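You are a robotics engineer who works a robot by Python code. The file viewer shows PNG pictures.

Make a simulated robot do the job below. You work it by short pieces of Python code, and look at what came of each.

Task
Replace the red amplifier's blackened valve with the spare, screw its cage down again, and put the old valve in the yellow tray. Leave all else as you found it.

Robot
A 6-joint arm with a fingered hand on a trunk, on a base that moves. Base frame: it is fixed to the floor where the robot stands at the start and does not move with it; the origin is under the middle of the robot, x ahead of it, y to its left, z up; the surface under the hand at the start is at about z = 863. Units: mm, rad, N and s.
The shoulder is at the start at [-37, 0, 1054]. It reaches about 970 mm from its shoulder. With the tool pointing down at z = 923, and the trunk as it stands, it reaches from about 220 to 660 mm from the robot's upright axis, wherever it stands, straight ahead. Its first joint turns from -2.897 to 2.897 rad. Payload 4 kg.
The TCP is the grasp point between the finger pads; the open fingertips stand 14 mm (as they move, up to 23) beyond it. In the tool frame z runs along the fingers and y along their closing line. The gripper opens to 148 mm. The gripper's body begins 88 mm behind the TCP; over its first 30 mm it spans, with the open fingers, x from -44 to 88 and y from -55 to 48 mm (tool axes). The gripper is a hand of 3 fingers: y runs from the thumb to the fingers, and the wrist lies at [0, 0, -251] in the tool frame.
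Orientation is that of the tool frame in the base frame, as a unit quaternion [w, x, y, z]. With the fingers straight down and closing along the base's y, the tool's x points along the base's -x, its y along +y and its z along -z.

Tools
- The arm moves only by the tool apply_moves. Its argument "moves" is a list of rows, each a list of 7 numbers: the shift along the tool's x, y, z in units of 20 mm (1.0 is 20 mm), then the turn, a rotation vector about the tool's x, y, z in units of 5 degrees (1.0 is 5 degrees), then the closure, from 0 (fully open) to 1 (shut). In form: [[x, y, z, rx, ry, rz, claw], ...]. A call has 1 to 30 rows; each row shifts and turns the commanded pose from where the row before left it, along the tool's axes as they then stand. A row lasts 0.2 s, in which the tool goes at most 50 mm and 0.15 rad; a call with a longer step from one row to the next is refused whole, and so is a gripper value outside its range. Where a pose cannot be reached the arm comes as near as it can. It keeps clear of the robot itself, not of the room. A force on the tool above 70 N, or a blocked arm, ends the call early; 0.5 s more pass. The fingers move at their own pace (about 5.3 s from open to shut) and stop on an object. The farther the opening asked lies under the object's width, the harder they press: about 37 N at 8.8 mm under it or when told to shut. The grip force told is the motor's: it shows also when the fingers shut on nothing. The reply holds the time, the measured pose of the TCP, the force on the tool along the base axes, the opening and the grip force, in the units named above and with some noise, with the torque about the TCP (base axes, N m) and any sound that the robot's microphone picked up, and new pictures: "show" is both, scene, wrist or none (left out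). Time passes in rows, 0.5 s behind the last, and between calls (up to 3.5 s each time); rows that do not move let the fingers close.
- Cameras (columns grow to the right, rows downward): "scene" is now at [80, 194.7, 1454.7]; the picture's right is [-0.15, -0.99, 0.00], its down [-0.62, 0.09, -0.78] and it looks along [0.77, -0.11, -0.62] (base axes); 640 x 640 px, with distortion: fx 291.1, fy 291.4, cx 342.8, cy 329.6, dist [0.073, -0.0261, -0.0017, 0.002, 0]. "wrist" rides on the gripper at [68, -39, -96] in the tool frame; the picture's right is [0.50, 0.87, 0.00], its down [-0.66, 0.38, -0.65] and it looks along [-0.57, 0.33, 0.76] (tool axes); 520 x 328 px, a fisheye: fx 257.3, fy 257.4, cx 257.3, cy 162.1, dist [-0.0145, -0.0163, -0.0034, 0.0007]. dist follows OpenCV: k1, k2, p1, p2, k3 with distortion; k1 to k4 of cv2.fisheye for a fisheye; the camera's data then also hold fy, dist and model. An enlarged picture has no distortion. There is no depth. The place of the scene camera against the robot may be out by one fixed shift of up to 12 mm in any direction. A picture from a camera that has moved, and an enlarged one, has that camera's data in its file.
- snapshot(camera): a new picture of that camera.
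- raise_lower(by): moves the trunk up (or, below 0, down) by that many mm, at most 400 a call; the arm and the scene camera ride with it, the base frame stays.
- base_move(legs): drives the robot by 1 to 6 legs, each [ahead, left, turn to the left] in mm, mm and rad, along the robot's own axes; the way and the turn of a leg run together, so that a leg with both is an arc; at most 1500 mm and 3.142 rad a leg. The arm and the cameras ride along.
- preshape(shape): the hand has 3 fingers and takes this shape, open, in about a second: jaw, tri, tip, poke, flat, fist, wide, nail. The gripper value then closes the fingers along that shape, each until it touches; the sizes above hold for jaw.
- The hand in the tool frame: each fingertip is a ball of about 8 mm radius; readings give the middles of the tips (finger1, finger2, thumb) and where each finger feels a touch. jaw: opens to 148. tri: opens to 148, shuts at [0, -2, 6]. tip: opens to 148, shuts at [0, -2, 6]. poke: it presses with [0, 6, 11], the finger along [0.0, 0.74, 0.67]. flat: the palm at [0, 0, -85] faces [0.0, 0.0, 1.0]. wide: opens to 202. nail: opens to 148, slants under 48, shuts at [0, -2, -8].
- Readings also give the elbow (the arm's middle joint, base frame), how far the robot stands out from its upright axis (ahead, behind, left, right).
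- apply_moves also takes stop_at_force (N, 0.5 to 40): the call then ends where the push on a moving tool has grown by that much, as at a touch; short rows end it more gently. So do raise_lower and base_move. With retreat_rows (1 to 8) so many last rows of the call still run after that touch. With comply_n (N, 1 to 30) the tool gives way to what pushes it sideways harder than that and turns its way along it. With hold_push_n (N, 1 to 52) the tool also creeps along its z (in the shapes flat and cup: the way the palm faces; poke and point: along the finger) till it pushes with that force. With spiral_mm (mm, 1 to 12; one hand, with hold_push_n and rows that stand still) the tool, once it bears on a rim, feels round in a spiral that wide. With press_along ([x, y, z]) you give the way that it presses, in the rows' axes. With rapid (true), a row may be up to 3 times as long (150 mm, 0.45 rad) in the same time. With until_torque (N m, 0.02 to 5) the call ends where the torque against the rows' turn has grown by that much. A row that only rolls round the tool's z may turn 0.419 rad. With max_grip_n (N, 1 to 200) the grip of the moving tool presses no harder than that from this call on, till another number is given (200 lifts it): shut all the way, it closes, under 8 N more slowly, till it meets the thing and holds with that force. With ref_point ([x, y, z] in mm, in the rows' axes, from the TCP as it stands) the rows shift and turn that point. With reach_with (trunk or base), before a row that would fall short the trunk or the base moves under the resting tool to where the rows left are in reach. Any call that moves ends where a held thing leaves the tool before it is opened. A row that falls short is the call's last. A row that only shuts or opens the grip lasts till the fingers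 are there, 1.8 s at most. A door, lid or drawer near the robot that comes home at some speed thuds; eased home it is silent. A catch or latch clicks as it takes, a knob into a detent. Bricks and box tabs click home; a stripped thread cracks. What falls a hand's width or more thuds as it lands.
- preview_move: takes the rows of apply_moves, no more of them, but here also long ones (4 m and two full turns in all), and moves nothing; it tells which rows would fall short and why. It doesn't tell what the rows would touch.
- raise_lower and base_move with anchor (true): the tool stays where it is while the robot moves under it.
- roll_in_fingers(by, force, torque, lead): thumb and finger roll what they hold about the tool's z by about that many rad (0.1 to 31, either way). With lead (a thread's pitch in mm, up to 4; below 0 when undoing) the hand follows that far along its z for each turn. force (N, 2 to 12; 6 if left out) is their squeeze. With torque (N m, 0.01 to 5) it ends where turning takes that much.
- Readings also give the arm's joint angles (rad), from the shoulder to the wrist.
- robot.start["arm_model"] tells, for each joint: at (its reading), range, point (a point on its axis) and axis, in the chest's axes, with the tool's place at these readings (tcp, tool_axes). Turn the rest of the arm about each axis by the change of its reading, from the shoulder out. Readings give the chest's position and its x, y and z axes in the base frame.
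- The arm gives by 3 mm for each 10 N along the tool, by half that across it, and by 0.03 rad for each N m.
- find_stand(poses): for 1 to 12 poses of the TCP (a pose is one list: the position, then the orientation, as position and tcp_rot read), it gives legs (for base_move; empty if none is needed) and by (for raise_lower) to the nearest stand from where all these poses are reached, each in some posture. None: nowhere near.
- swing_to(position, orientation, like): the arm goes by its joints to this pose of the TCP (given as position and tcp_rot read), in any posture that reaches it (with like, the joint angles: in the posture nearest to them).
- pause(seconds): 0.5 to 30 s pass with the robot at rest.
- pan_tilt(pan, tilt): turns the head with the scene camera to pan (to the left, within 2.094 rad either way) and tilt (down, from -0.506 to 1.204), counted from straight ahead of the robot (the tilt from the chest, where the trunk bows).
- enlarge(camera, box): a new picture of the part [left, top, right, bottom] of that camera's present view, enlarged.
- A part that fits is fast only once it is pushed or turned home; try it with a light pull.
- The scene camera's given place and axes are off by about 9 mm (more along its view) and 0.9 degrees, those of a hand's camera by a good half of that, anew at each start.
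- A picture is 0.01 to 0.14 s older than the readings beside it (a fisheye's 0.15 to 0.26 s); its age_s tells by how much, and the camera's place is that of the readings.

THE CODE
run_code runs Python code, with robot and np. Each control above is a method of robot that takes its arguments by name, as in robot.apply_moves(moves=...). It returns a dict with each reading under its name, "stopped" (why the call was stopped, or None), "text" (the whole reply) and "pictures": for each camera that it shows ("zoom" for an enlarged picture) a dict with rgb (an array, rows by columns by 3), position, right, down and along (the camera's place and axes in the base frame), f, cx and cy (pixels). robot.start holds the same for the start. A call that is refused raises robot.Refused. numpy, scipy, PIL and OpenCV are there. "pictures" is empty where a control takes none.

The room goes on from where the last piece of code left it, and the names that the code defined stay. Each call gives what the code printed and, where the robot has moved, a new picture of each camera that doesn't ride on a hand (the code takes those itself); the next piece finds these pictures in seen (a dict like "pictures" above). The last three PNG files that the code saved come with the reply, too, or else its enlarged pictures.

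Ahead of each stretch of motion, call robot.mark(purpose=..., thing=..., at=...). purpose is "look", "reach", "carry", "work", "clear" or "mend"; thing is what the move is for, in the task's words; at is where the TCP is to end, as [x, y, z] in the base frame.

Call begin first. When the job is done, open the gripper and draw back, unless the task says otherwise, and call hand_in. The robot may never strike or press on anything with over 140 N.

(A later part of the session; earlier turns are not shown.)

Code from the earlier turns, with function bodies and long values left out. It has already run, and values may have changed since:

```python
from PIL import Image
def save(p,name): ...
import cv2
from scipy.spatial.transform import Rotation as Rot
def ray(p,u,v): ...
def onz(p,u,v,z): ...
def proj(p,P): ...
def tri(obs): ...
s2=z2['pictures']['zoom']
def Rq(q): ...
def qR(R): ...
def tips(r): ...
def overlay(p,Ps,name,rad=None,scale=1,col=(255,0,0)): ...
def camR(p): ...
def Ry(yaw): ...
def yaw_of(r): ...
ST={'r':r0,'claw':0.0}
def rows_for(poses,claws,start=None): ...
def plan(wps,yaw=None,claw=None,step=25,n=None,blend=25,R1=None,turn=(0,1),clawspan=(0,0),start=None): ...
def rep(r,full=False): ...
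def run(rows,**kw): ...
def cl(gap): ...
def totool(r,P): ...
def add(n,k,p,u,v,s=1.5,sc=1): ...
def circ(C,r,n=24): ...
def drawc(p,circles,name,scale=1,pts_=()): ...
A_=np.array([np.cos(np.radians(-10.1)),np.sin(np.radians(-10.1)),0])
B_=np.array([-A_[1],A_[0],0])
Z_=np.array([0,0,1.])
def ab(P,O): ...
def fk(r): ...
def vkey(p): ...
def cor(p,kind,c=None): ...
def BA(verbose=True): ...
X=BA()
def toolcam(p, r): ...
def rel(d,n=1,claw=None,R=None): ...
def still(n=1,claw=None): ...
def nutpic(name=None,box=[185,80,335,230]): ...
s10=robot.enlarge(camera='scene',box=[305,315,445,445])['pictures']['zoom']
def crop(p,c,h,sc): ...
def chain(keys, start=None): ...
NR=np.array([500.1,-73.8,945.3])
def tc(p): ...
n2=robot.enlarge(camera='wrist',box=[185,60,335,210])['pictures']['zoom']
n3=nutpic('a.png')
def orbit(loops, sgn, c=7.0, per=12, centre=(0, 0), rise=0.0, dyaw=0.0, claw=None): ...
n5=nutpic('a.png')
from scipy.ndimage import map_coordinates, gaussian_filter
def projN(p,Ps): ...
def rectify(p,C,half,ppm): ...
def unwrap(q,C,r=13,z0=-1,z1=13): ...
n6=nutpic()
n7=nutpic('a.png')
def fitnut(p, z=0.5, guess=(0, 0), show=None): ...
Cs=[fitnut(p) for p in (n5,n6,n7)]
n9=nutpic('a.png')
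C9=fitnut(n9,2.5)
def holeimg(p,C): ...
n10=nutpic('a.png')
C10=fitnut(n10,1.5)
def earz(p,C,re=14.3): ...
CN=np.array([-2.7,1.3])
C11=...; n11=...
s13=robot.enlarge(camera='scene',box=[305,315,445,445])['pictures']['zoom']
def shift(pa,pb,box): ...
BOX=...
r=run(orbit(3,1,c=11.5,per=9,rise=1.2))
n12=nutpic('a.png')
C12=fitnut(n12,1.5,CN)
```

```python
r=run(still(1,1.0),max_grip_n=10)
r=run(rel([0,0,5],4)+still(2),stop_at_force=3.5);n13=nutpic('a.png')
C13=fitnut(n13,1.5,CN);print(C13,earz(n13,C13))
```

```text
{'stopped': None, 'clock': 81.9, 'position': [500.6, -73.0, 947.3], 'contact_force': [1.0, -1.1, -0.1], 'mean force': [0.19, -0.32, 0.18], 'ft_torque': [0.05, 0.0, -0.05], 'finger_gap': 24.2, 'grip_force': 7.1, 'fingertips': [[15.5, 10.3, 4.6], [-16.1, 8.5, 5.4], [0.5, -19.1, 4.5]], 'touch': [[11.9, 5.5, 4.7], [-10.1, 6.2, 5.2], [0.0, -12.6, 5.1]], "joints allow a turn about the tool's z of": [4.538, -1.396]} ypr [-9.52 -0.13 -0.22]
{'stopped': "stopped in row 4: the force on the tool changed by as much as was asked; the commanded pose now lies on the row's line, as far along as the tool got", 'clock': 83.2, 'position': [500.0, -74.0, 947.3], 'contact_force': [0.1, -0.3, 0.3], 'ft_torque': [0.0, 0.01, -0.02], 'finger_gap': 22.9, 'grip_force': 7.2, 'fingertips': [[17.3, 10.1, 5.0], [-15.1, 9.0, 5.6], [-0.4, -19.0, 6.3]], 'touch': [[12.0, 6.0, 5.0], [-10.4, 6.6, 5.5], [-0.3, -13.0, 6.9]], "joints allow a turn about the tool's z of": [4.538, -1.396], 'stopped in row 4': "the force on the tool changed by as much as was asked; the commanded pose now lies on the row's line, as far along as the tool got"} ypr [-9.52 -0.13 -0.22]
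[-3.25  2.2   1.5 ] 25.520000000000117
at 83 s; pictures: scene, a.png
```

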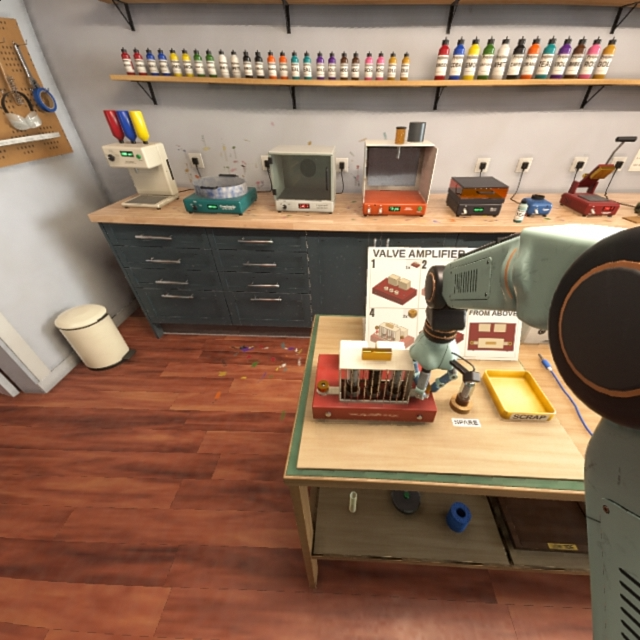

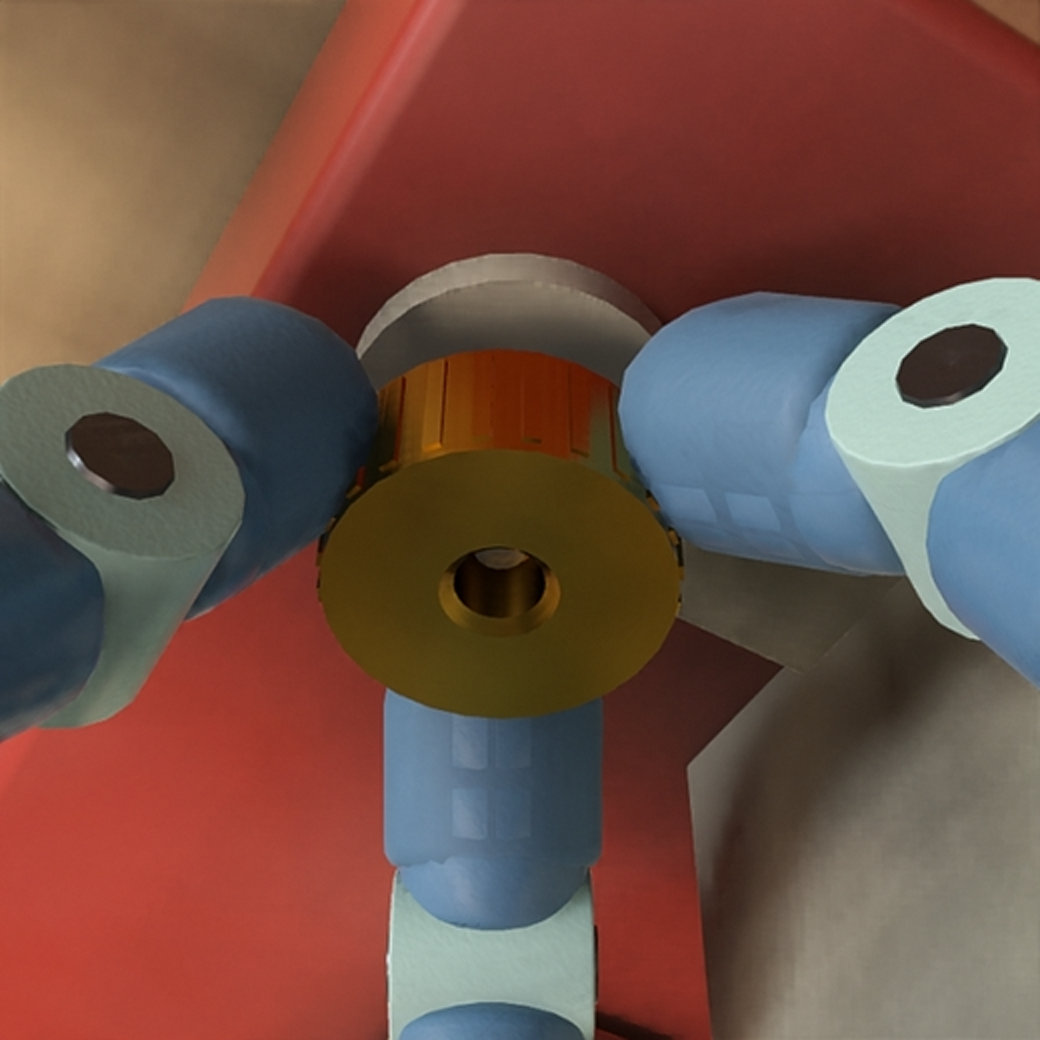

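```python
run(still(1,cl(32)))
h=25.55;hs=[]
for i in range(3):
    r=run(orbit(3,1,c=11.5,per=9,rise=0.8));n14=nutpic('a.png')
    C14=fitnut(n14,1.5,CN);h2=earz(n14,C14);print(C14,h2);hs.append(holeimg(n14,C14))
    if r['stopped'] or h2-h<0.2 or 'sound' in r['text']: break
    h=h2
Image.fromarray(np.hstack(hs)).save('c.png')
```

```text
{'stopped': None, 'clock': 84.4, 'position': [499.8, -73.9, 947.4], 'contact_force': [-0.1, 0.2, -0.4], 'mean force': [0.12, 0.47, -0.71], 'ft_torque': [0.01, -0.02, -0.01], 'finger_gap': 31.8, 'grip_force': 0.0, 'fingertips': [[20.1, 11.8, 6.2], [-20.2, 12.0, 5.8], [0.6, -23.0, 6.4]], "joints allow a turn about the tool's z of": [4.538, -1.396]} ypr [-9.52 -0.13 -0.22]
{'stopped': None, 'clock': 90.8, 'position': [500.4, -75.0, 947.2], 'contact_force': [0.3, 0.0, -0.4], 'ft_torque': [0.02, -0.01, -0.03], 'finger_gap': 32.0, 'grip_force': 0.0, 'fingertips': [[21.1, 10.3, 5.7], [-21.4, 12.2, 5.0], [-0.8, -23.6, 5.9]], "joints allow a turn about the tool's z of": [4.538, -1.396]} ypr [-9.52 -0.13 -0.22]
[-3.45  3.3   1.5 ] 26.310000000000134
{'stopped': None, 'clock': 97.0, 'position': [501.2, -75.4, 948.2], 'contact_force': [0.3, -0.3, -0.1], 'ft_torque': [-0.01, 0.01, 0.02], 'finger_gap': 30.8, 'grip_force': 0.2, 'fingertips': [[20.1, 9.2, 5.6], [-21.4, 11.7, 6.1], [-0.8, -23.6, 5.9]], "joints allow a turn about the tool's z of": [4.538, -1.396]} ypr [-9.52 -0.13 -0.22]
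[-3.45  5.2   1.5 ] 26.700000000000138
{'stopped': None, 'clock': 103.4, 'position': [501.4, -75.9, 947.8], 'contact_force': [0.9, -0.1, 0.0], 'ft_torque': [0.02, 0.02, -0.01], 'finger_gap': 32.8, 'grip_force': 0.0, 'fingertips': [[19.7, 11.2, 6.8], [-21.4, 11.7, 6.1], [0.3, -23.9, 5.2]], "joints allow a turn about the tool's z of": [4.538, -1.396]} ypr [-9.52 -0.13 -0.22]
[-3.2  2.9  1.5] 27.350000000000147
at 103 s; pictures: scene, a.png, c.png
```

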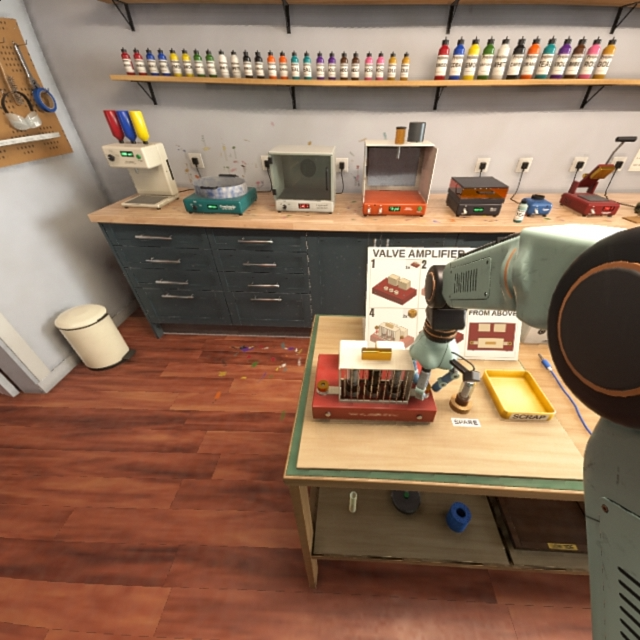

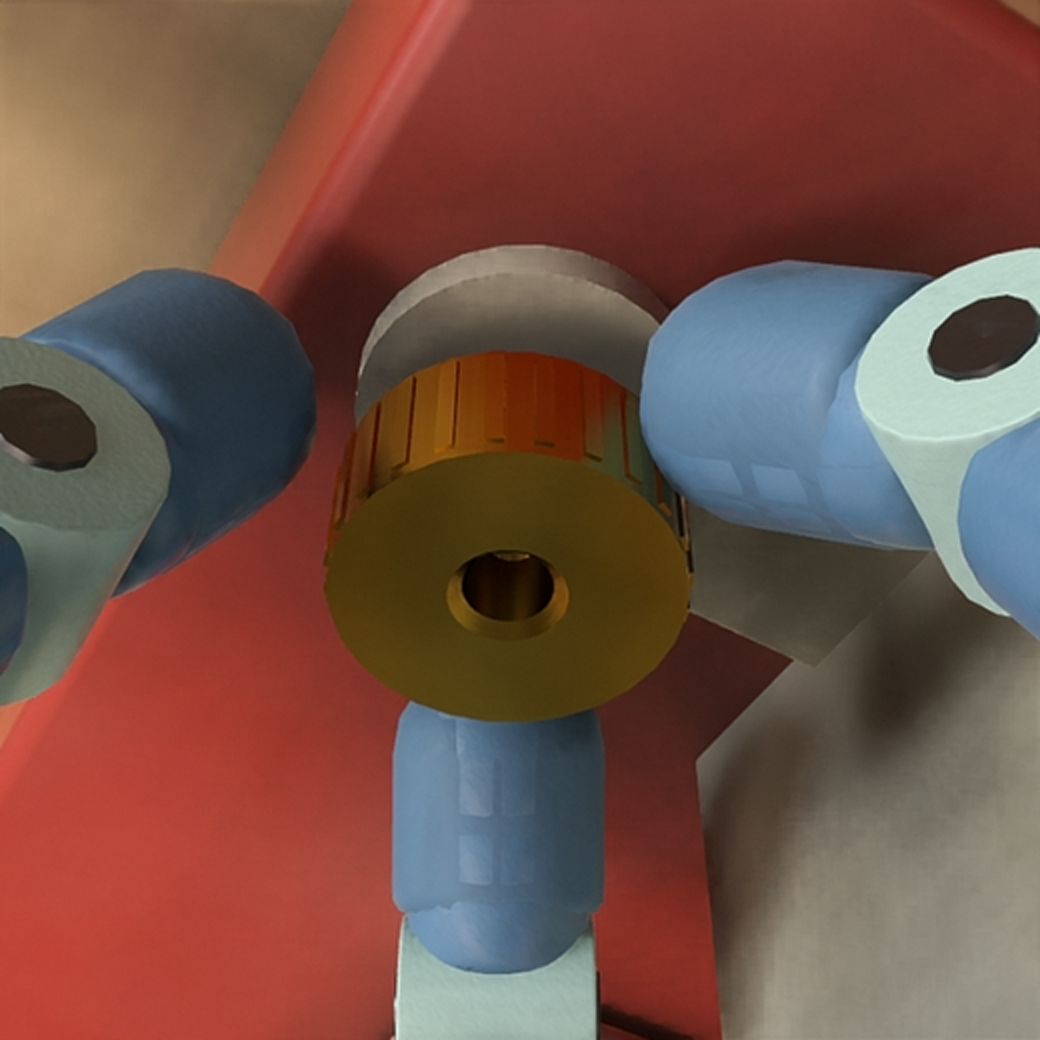

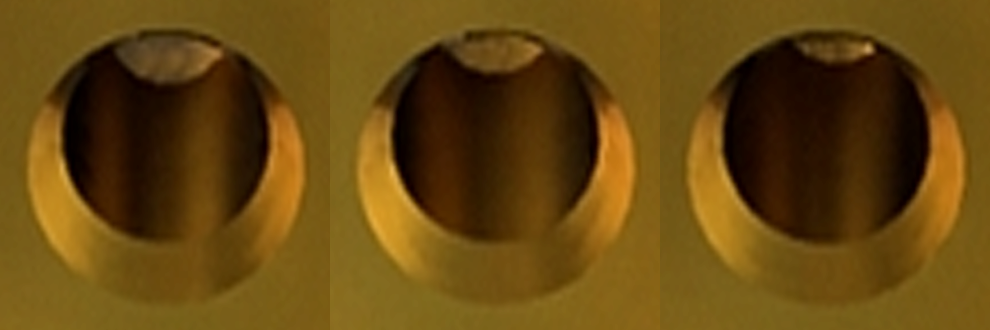

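```python
h=27.35;hs=[]
for i in range(2):
    rows=orbit(3,1,c=11.5,per=9,rise=1.0,claw=cl(28))
    if i==0: rows[0][2]-=1.5/20
    r=run(rows);n15=nutpic('a.png')
    C15=fitnut(n15,1.5,CN);h2=earz(n15,C15);print(C15,h2)
    if r['stopped'] or h2-h<0.2 or 'sound' in r['text']: break
    h=h2
save(robot.enlarge(camera='scene',box=[400,360,460,420])['pictures']['zoom'],'c.png')
```

```text
{'stopped': None, 'clock': 109.9, 'position': [500.6, -74.8, 948.7], 'contact_force': [-2.2, 1.1, 0.1], 'ft_torque': [-0.03, 0.01, 0.02], 'finger_gap': 26.9, 'grip_force': 0.1, 'fingertips': [[18.1, 10.2, 4.7], [-19.0, 11.0, 5.7], [-0.3, -22.5, 5.6]], 'touch': [[12.1, 7.2, 6.2], None, None], "joints allow a turn about the tool's z of": [4.538, -1.396]} ypr [-9.52 -0.13 -0.22]
[-4.    2.75  1.5 ] 27.980000000000153
{'stopped': None, 'clock': 116.7, 'position': [501.1, -74.7, 949.2], 'contact_force': [-1.7, 1.5, -0.6], 'ft_torque': [0.06, 0.03, 0.0], 'finger_gap': 26.6, 'grip_force': 0.0, 'fingertips': [[18.7, 8.9, 6.1], [-19.0, 11.0, 5.7], [-0.3, -22.5, 5.6]], 'touch': [[12.2, 7.0, 6.2], None, None], "joints allow a turn about the tool's z of": [4.538, -1.396]} ypr [-9.52 -0.13 -0.22]
[-3.15  2.75  1.5 ] 27.830000000000155
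at 117 s; pictures: scene, a.png, c.png
```

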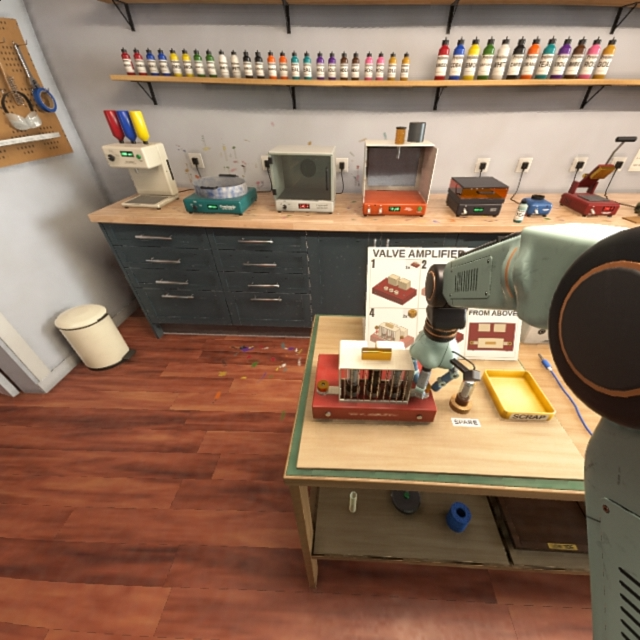

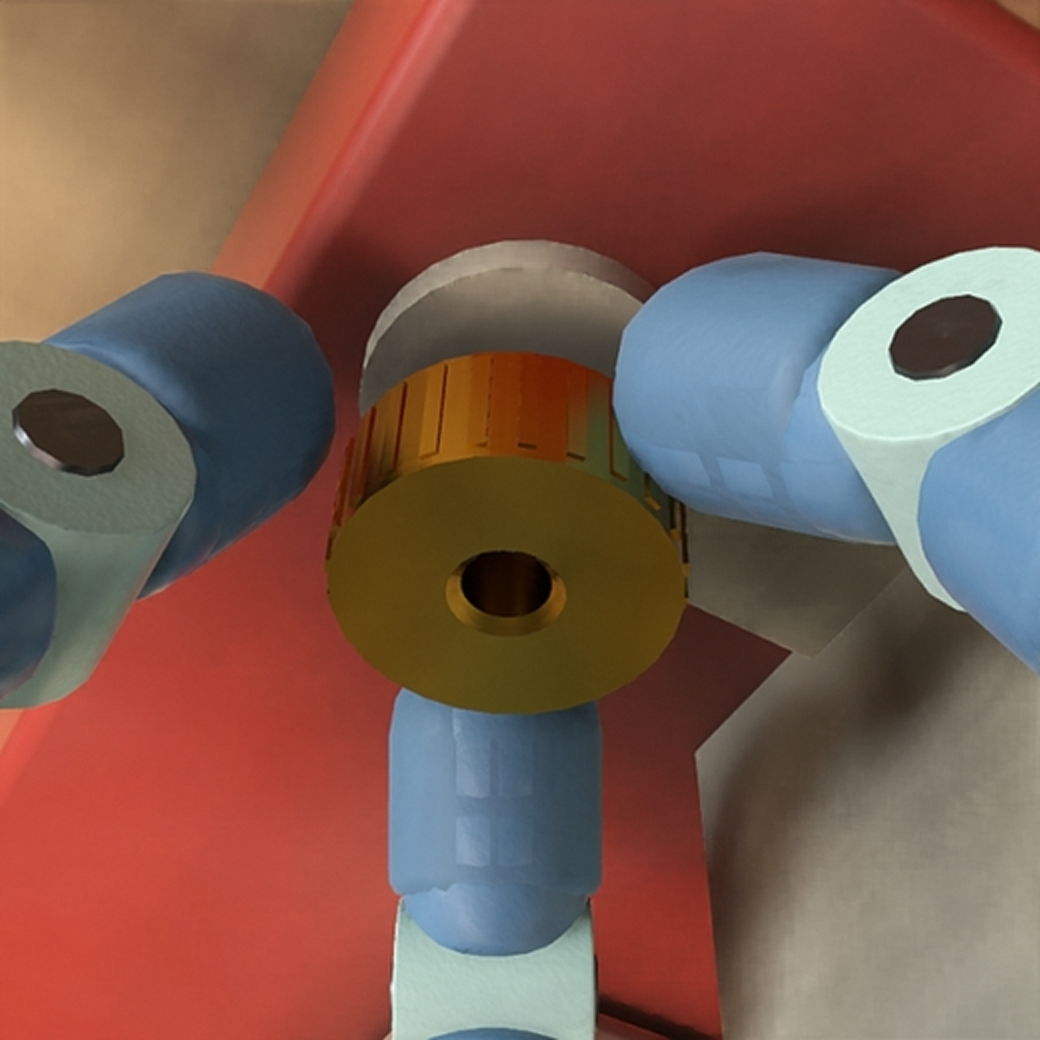

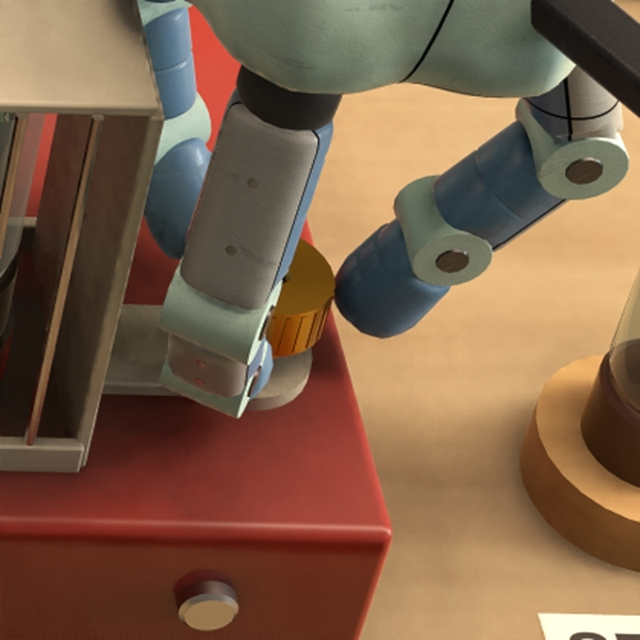

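```python
robot.mark(purpose='carry',thing="the cage's right thumb nut",at=[385,-175,889])
r=run([[0,1.0/20,0,0,0,0,cl(28)],[0,0,0,0,0,0,1.0]],max_grip_n=10);rGripR=r;n16=nutpic()
r=run(rel([0,0,6],3)+rel([0,0,18],4)+still(1),stop_at_force=4);n17=nutpic('a.png')
C17=fitnut(n17,1.5,CN);print(fitnut(n16,1.5,CN),C17)
s14=robot.enlarge(camera='scene',box=[400,355,460,415])['pictures']['zoom'];save(s14,'c.png')
n17b=robot.enlarge(camera='wrist',box=[210,80,310,180])['pictures']['zoom'];overlay(n17b,[],'b.png',None,2);r17=r
```

```text
{'stopped': None, 'clock': 118.3, 'position': [501.7, -74.5, 947.5], 'contact_force': [0.0, -0.2, 0.0], 'ft_torque': [0.03, -0.04, -0.02], 'finger_gap': 20.7, 'grip_force': 6.7, 'fingertips': [[17.9, 10.0, 6.7], [-14.6, 7.8, 5.8], [0.1, -18.2, 6.1]], 'touch': [[13.3, 8.0, 6.2], [-10.1, 4.8, 6.0], [-0.3, -11.8, 5.8]], "joints allow a turn about the tool's z of": [4.538, -1.396]} ypr [-9.52 -0.13 -0.22]
{'stopped': None, 'clock': 120.2, 'position': [503.6, -73.8, 973.0], 'contact_force': [-0.2, -0.4, -0.5], 'ft_torque': [0.0, 0.02, 0.02], 'finger_gap': 21.1, 'grip_force': 7.1, 'fingertips': [[17.9, 10.0, 6.7], [-14.7, 8.0, 6.0], [0.1, -18.2, 6.1]], 'touch': [[13.0, 7.8, 6.1], [-10.0, 4.9, 6.4], [0.0, -12.0, 6.4]], "joints allow a turn about the tool's z of": [4.538, -1.396]} ypr [-9.52 -0.25 -0.21]
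[-1.25  2.4   1.5 ] [-1.55  2.75  1.5 ]
at 120 s; pictures: scene, a.png, c.png, b.png
```

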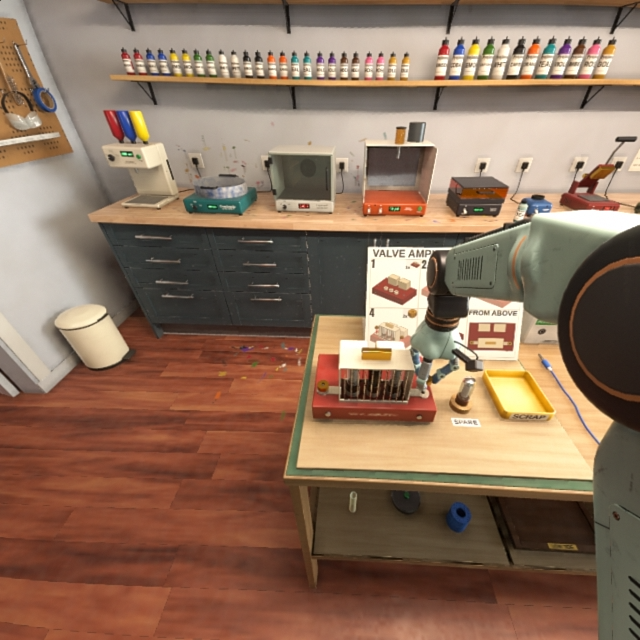

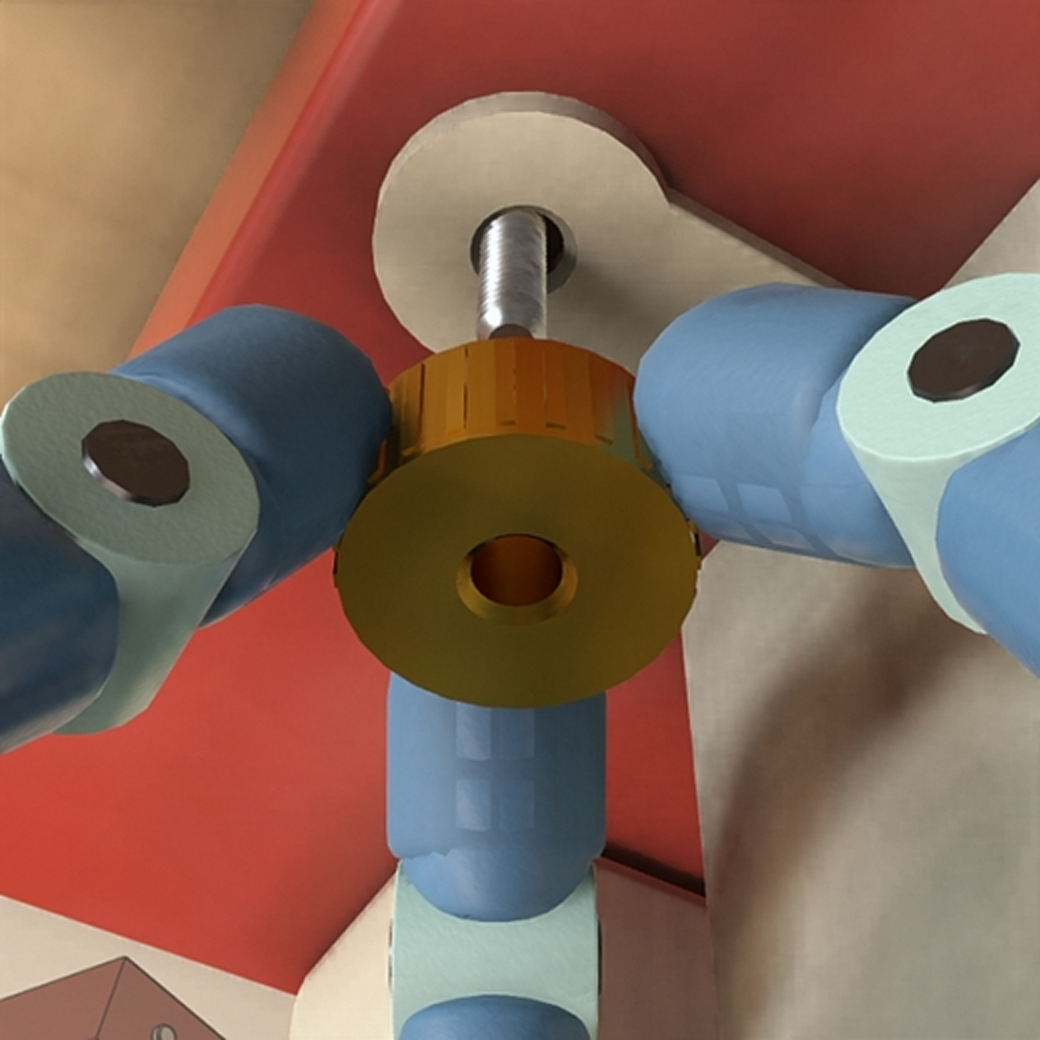

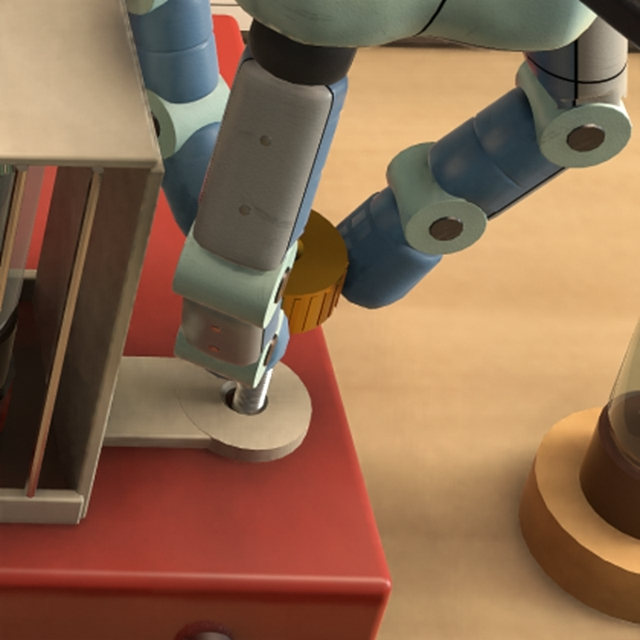

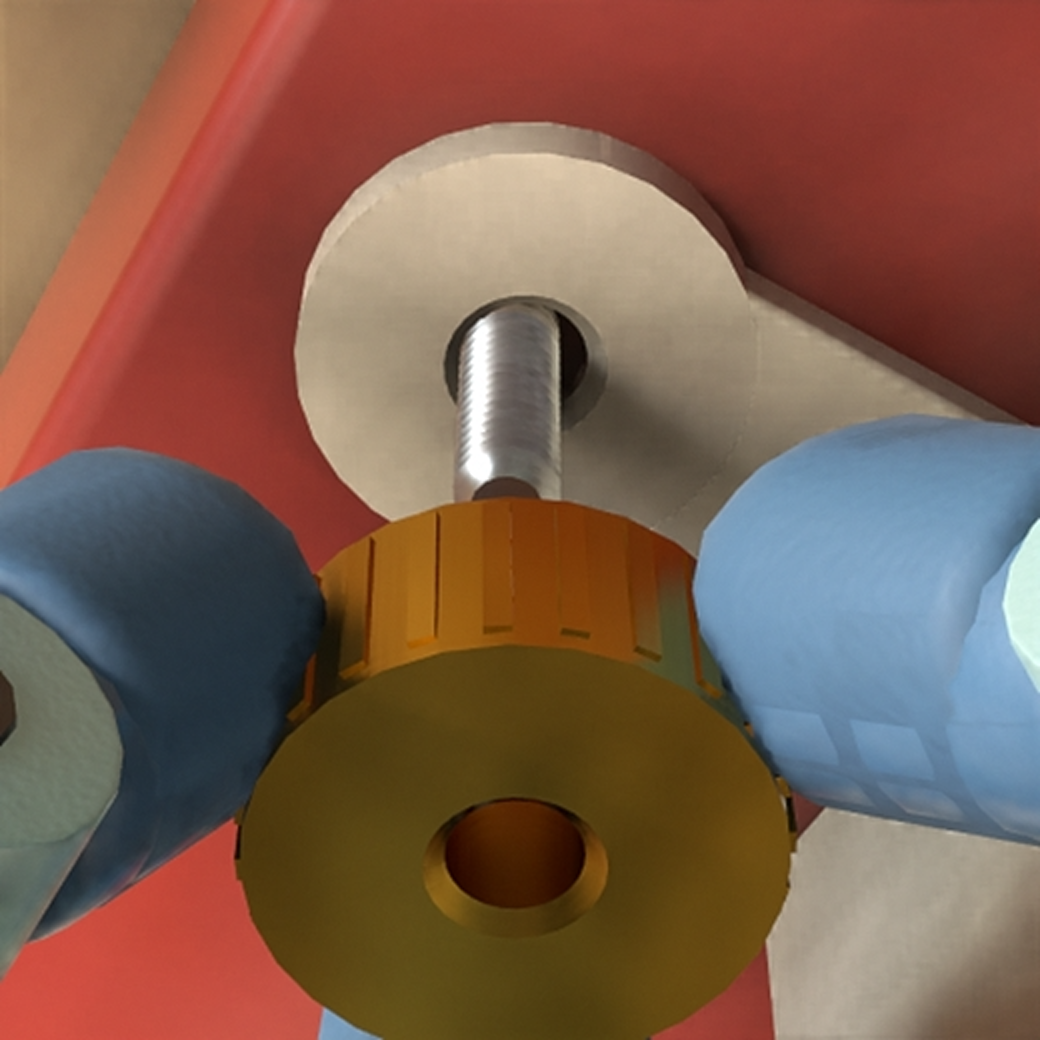

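```python
r=run(plan([[498,-95,979],[390,-152,965],[390,-152,898]],step=24,blend=40))
r=run(rel([0,0,-18],8),stop_at_force=2);rPutR=r
n18=nutpic('a.png');print(fitnut(n18,1.5,CN))
save(robot.enlarge(camera='scene',box=[450,405,530,485])['pictures']['zoom'],'c.png')
```

```text
{'stopped': None, 'clock': 122.9, 'position': [387.2, -151.5, 895.9], 'contact_force': [1.0, -0.7, 0.4], 'ft_torque': [0.0, 0.0, 0.02], 'finger_gap': 21.2, 'grip_force': 6.8, 'fingertips': [[18.3, 8.5, 5.1], [-14.7, 8.0, 6.0], [0.1, -18.2, 6.1]], 'touch': [[13.1, 7.0, 5.4], [-9.9, 4.5, 5.3], [-0.1, -13.1, 5.3]], "joints allow a turn about the tool's z of": [4.712, -1.047]} ypr [-9.52 -0.13 -0.22]
{'stopped': "stopped in row 6: the force on the tool changed by as much as was asked; the commanded pose now lies on the row's line, as far along as the tool got", 'clock': 124.6, 'position': [388.7, -151.9, 888.8], 'contact_force': [0.0, -0.5, 0.8], 'ft_torque': [-0.05, -0.02, 0.01], 'finger_gap': 21.6, 'grip_force': 8.1, 'fingertips': [[16.8, 8.4, 4.6], [-14.6, 7.4, 7.2], [0.1, -18.2, 6.1]], 'touch': [[11.6, 6.9, 5.6], [-9.3, 3.9, 5.6], [0.1, -13.0, 5.5]], "joints allow a turn about the tool's z of": [4.712, -1.047], 'stopped in row 6': "the force on the tool changed by as much as was asked; the commanded pose now lies on the row's line, as far along as the tool got"} ypr [-9.52 -0.13 -0.22]
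[-2.    2.15  1.5 ]
at 125 s; pictures: scene, a.png, c.png
```

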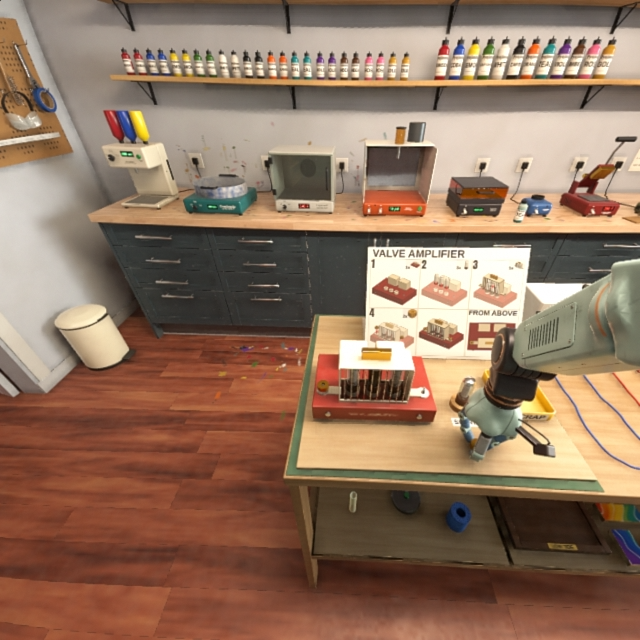

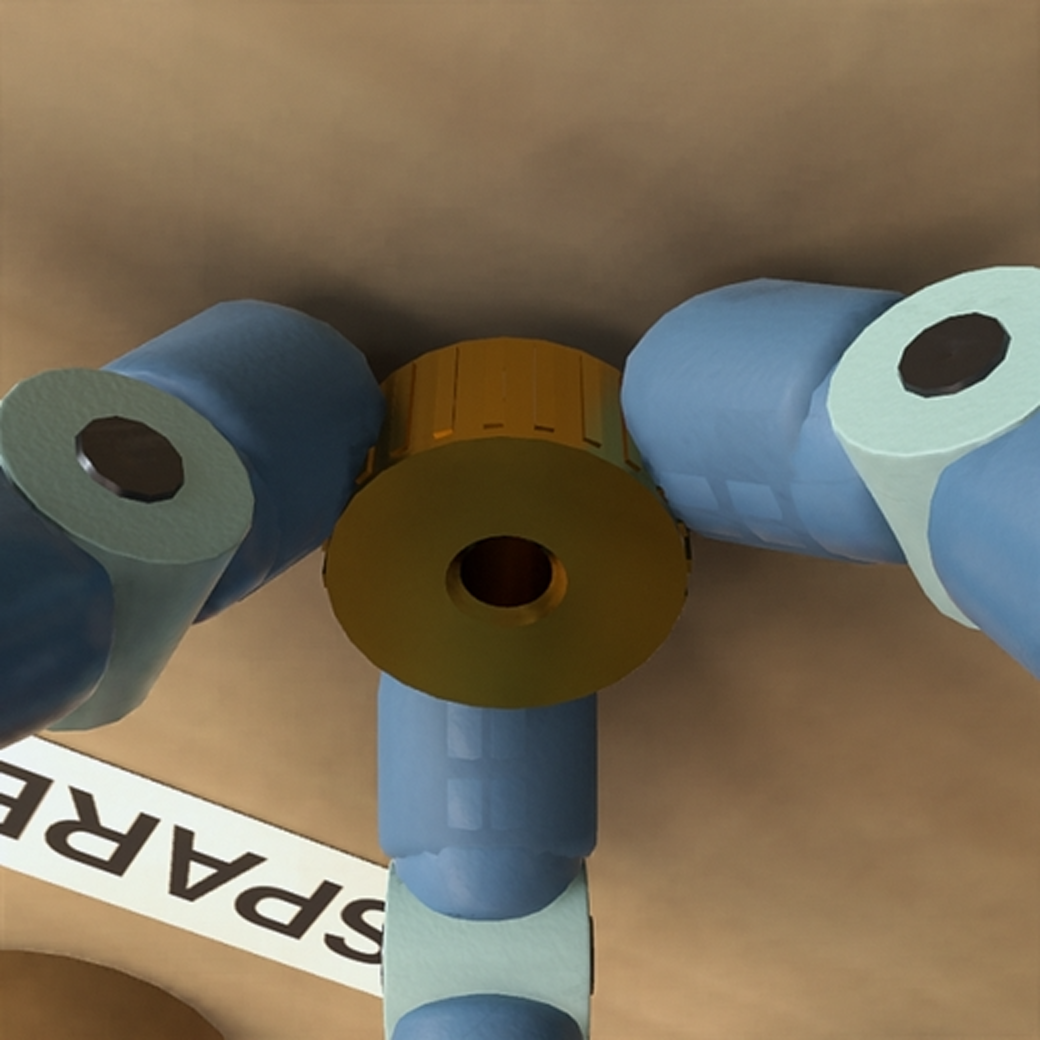

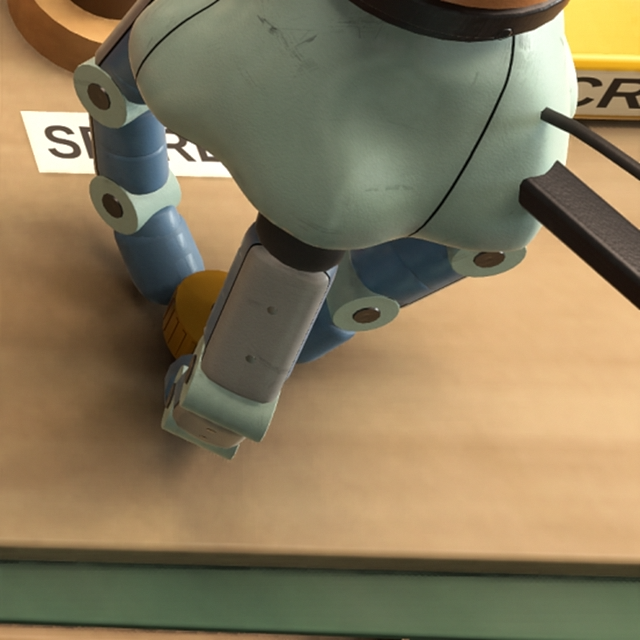

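```python
NL=onz(cor(s2,'s'),85,343,945.3)+(NR-onz(cor(s2,'s'),549,354,945.3));print(NL)
def Rt(yaw,tilt):  # tilt>0 leans the wrist toward the amplifier's left
    return Rot.from_rotvec(-A_*np.radians(tilt)).as_matrix()@Ry(yaw)
def spin(R,deg): return Rot.from_euler('z',deg,degrees=True).as_matrix()@R
RL=Rt(-70.1,6);print(-RL[:,2]@B_)
robot.mark(purpose='clear',thing="the cage's right thumb nut",at=[389,-152,915])
r=run(still(1,cl(38)));nPutR=nutpic()
robot.mark(purpose='reach',thing="the cage's left thumb nut",at=[float(x) for x in NL.round()])
P=np.array(r['position'])
wps=[P+[0,0,75],NL-A_*118+B_*20+Z_*45,NL+B_*22+Z_*38,NL+Z_*20]
rows=plan(wps,R1=spin(RL,-9),n=29,blend=45,turn=(0.08,0.7));rows+=[[0,0,0,0,0,0,rows[-1][6]]]
print(np.abs(np.array(rows)).max(0),robot.preview_move(moves=rows)['text'])
r=run(rows,show='both')
m1=robot.enlarge(camera='wrist',box=[185,60,335,210])['pictures']['zoom']
drawc(cor(m1,'w'),[(NL,13.3),(NL,4.4)],'a.png',2)
overlay(cor(r['pictures']['wrist'],'w'),list(X.values()),'b.png',None,2)
```

```text
[540.066 148.362 945.3  ]
0.10452846326765347
{'stopped': None, 'clock': 125.8, 'position': [388.7, -151.9, 888.7], 'contact_force': [0.6, 1.2, 0.0], 'mean force': [0.38, 0.2, 0.38], 'ft_torque': [0.0, -0.01, -0.01], 'finger_gap': 38.6, 'grip_force': 0.0, 'fingertips': [[23.7, 13.4, 5.0], [-22.6, 12.1, 5.0], [-0.2, -27.1, 6.4]], "joints allow a turn about the tool's z of": [4.712, -1.047]} ypr [-9.52 -0.13 -0.22]
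[0.991 0.965 0.711 0.081 0.035 0.994 0.743] every row is in reach
fingertips at the last pose, as now bent (base frame): [[548.0, 174.0, 958.0], [556.0, 128.0, 961.0], [513.0, 143.0, 961.0]]
{'stopped': None, 'clock': 131.9, 'position': [539.7, 148.6, 967.6], 'contact_force': [-0.6, 0.5, 0.1], 'ft_torque': [-0.01, 0.01, -0.02], 'finger_gap': 38.6, 'grip_force': 0.0, 'fingertips': [[23.7, 13.4, 5.0], [-22.6, 12.1, 5.0], [-0.2, -27.1, 6.4]], "joints allow a turn about the tool's z of": [2.793, -3.142]} ypr [-79.14  -5.08  -3.09]
at 132 s; pictures: scene, a.png, b.png
```

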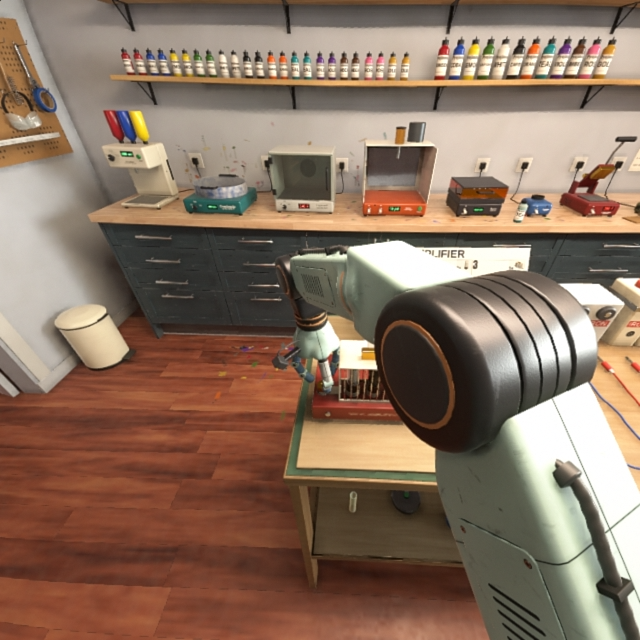

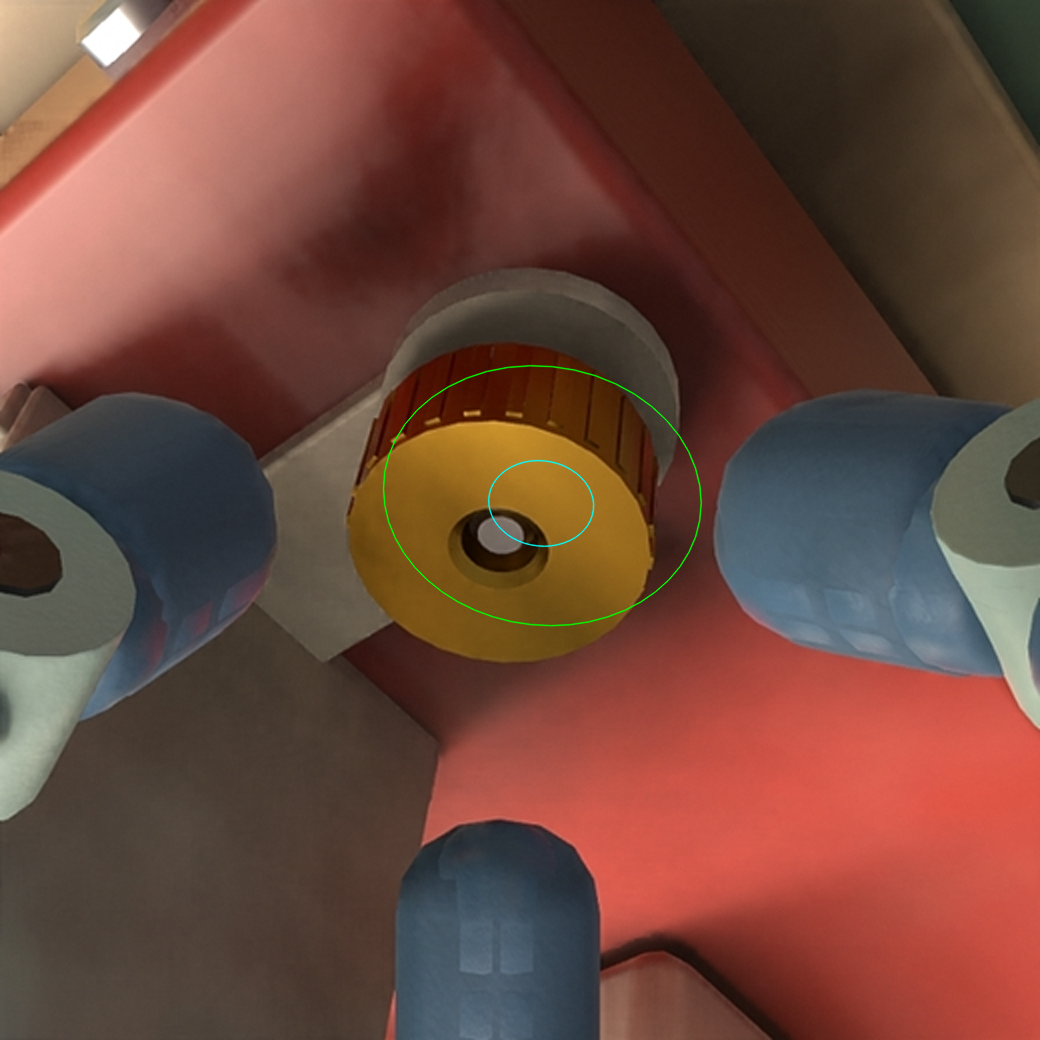

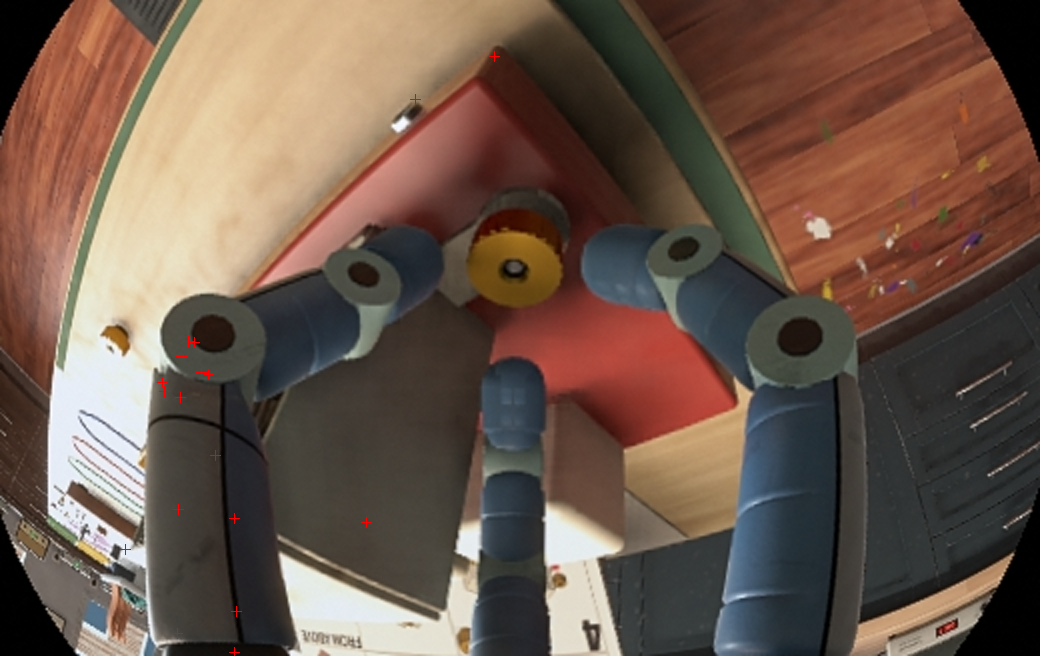

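```python
from scipy.optimize import minimize
def basis(n):
    n=np.array(n,float);n/=np.linalg.norm(n);a=np.cross([0,1,0],n);a/=np.linalg.norm(a);return a,np.cross(n,a),n
def ring(C,r,n,k=90):
    a,b,_=basis(n);th=np.linspace(0,2*np.pi,k,endpoint=False);return np.array(C)+r*(np.cos(th)[:,None]*a+np.sin(th)[:,None]*b)
def drawr(q,rings,name,scale=2):
    im=cv2.resize(q['rgb'].copy(),None,fx=scale,fy=scale,interpolation=cv2.INTER_CUBIC)
    cols=[(0,255,0),(0,255,255),(255,0,255),(0,80,255),(255,255,255),(255,255,0)]
    for i,Ps in enumerate(rings): cv2.polylines(im,[(((projN(q,Ps)+.5)*scale-.5)*8).round().astype(np.int32)],True,cols[i%6],1,cv2.LINE_AA,3)
    Image.fromarray(im).save(name)
def fit3(p,n=(0,0,1),guess=(0,0,-2),uv=None,show=None,span=4):
    q=tc(p);L=np.log(gaussian_filter(p['rgb'].astype(float),(.8,.8,0))+8);E=ring([0,0,0],1,n,120)
    def samp(Ps): w_=projN(q,Ps);return np.stack([map_coordinates(L[...,k],[w_[:,1],w_[:,0]],order=1) for k in range(3)],1)
    def score(C):
        return sum(wt*np.minimum(np.linalg.norm(samp(C+E*(r_+d))-samp(C+E*(r_-d)),axis=1),0.6).mean() for r_,d,wt in ((13.0,0.2,2),(4.45,0.2,1)))
    best=np.array(guess,float) if uv is None else onz(q,uv[0]/2-.25,uv[1]/2-.25,guess[2])
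    g=np.arange(-span,span+.01,.4);best=max(((score(best+[a,b,0]),tuple(best+[a,b,0])) for a in g for b in g))[1];best=np.array(best)
    d=best-q['position'];d/=np.linalg.norm(d)
    f=lambda x:-score(best+[x[0],x[1],0]+d*x[2]*8)
    s=min((minimize(f,[0,0,z0],method='Nelder-Mead',options=dict(initial_simplex=np.array([0,0,z0])+np.r_[np.zeros((1,3)),np.eye(3)*.25],xatol=.005,fatol=1e-5)) for z0 in (-.4,0,.4)),key=lambda s:s.fun)
    C=best+[s.x[0],s.x[1],0]+d*s.x[2]*8
    if show: drawr(q,[ring(C,13,n),ring(C,4.45,n),ring(C+12*np.array(n),13,n)],show)
    return C
for nm,p,t in (('n3',n3,(0,-2.1)),('n6',n6,(.9,-1.2)),('n13',n13,(.5,-.1)),('n17',n17,(1,.1)),('n18',n18,(.8,-.7)),('put',nPutR,None)): print(nm,fit3(p),t)
print('n2',fit3(n2,guess=(0,0,17),uv=(521,560)))
def down(r=None): return Rq((r or ST['r'])['tcp_rot']).T@[0,0,-1.]
Cm=fit3(m1,down(),guess=(0,0,21),uv=(499,548),show='a.png');print(Cm,np.array(r['position'])+Rq(r['tcp_rot'])@Cm)
```

```text
n3 [-1.351 -1.145 -0.453] (0, -2.1)
n6 [-1.244 -0.594 -1.079] (0.9, -1.2)
n13 [-0.695  0.837 -1.847] (0.5, -0.1)
n17 [ 0.792  1.381 -1.63 ] (1, 0.1)
n18 [ 0.181  0.86  -1.498] (0.8, -0.7)
put [-0.01   0.905 -1.701] None
n2 [ 0.501  2.136 19.871]
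[-1.268  0.895 22.982] [539.982 145.294 944.806]
at 132 s; pictures: a.png
```

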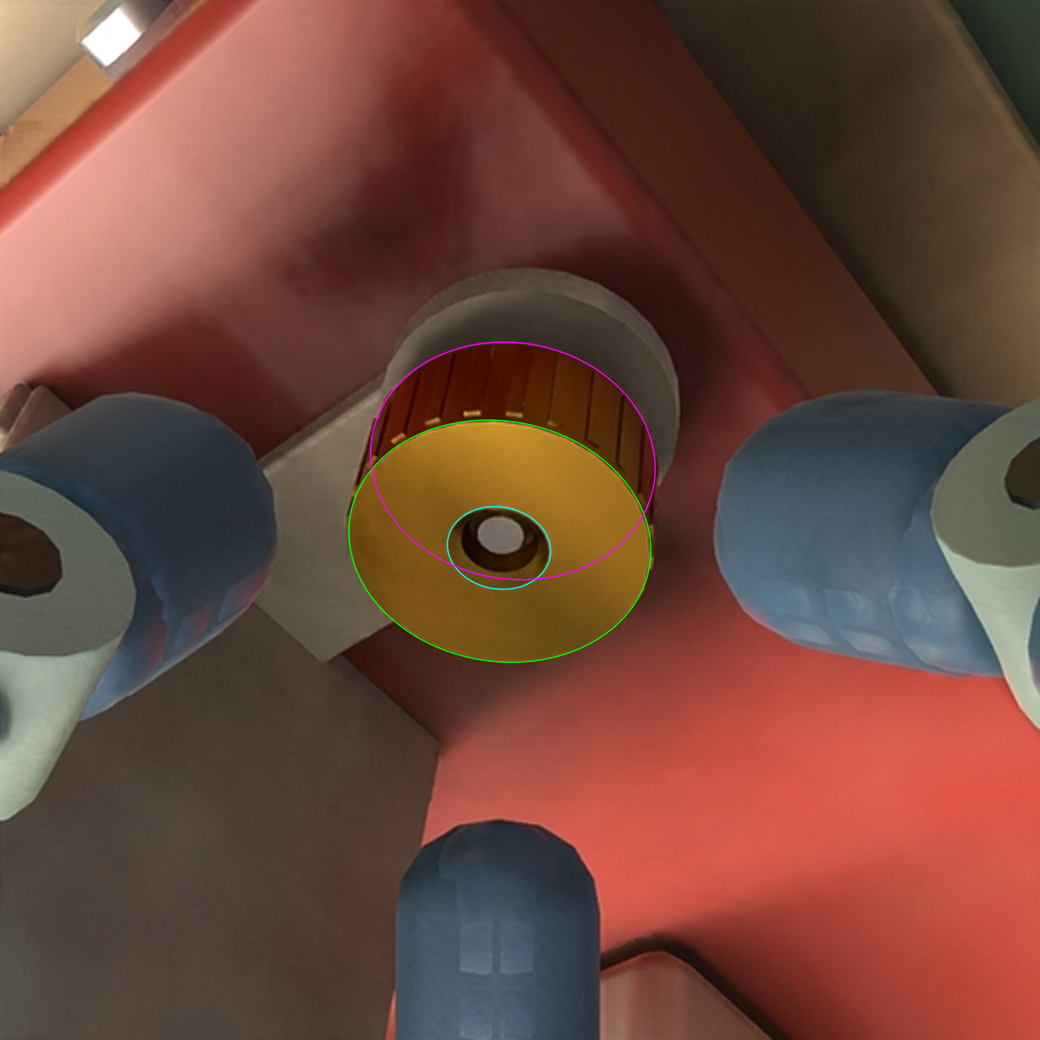

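```python
BIAS=np.array([1.1,-1.1,-0.7]);G=np.array([0,0,5.8])
def nutoff(C): return C+BIAS+6*down()-G
def local(keys):
    # keys: (shift of the grasp point in the present tool frame, spin about the vertical in degrees (ccw from above), claw)
    n=down();poses=[]
    for d,a,c in keys:
        R=Rot.from_rotvec(-n*np.radians(a)).as_matrix();poses.append((G+np.array(d,float)-R@G,R))
    return rows_for(poses,[k[2] for k in keys],(np.zeros(3),np.eye(3)))
d=nutoff(Cm);n=down();dv=n*(d@n);dh=d-dv;c=cl(35);print(d,dh)
r=run(local([(dh+dv*.25,0,c),(dh+dv*.6,0,c),(dh+dv*.9,0,c),(d,0,c),(d,0,c)]),stop_at_force=5)
if not r['stopped']:
    robot.mark(purpose='work',thing="the cage's left thumb nut",at=[540,146,951])
    r=run(still(1,1.0),max_grip_n=25);m2=nutpic();Cm2=fit3(m2,down(),show='a.png');print(nutoff(Cm2))
    r=run(local([(np.zeros(3),a,1.0) for a in (5,10,15,20,20,20)]));m3=nutpic();Cm3=fit3(m3,down(),show='b.png');print(nutoff(Cm3))
    Image.fromarray(np.vstack([unwrap(tc(m2),Cm2),unwrap(tc(m3),Cm3)])).save('c.png')
```

```text
[ 0.363  0.117 22.45 ] [-1.618 -1.085  0.203]
{'stopped': None, 'clock': 133.3, 'position': [539.3, 146.9, 943.9], 'contact_force': [0.1, -0.3, 0.1], 'ft_torque': [0.01, 0.04, -0.01], 'finger_gap': 35.0, 'grip_force': 0.1, 'fingertips': [[21.8, 12.7, 6.0], [-21.0, 13.8, 5.7], [-0.5, -25.1, 5.4]], "joints allow a turn about the tool's z of": [2.793, -3.142]} ypr [-79.14  -5.08  -3.09]
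{'stopped': None, 'clock': 134.7, 'position': [540.1, 146.1, 944.3], 'contact_force': [0.8, -1.0, 0.4], 'mean force': [0.4, -0.11, -0.12], 'ft_torque': [0.03, -0.03, 0.01], 'finger_gap': 22.2, 'grip_force': 17.1, 'fingertips': [[18.9, 11.4, 5.4], [-12.9, 7.0, 4.7], [-0.1, -17.5, 5.4]], 'touch': [[15.2, 8.3, 7.0], [-8.4, 4.9, 5.8], [0.1, -11.9, 4.9]], "joints allow a turn about the tool's z of": [2.793, -3.142]} ypr [-79.14  -4.92  -3.08]
[ 2.053  0.874 -2.813]
{'stopped': None, 'clock': 136.0, 'position': [540.5, 146.0, 943.9], 'contact_force': [4.1, -0.9, 0.4], 'mean force': [3.68, -0.08, -0.3], 'ft_torque': [0.1, -0.05, -0.06], 'finger_gap': 22.3, 'grip_force': 25.5, 'fingertips': [[16.9, 13.0, 4.5], [-13.0, 5.1, 5.6], [0.0, -16.2, 4.0]], 'touch': [[14.2, 9.6, 7.0], [-8.3, 4.3, 4.9], [1.0, -11.0, 4.5]], "joints allow a turn about the tool's z of": [3.142, -2.793]} ypr [-59.06  -5.18  -2.87]
[ 2.115  1.374 -3.325]
at 136 s; pictures: scene, a.png, b.png, c.png
```

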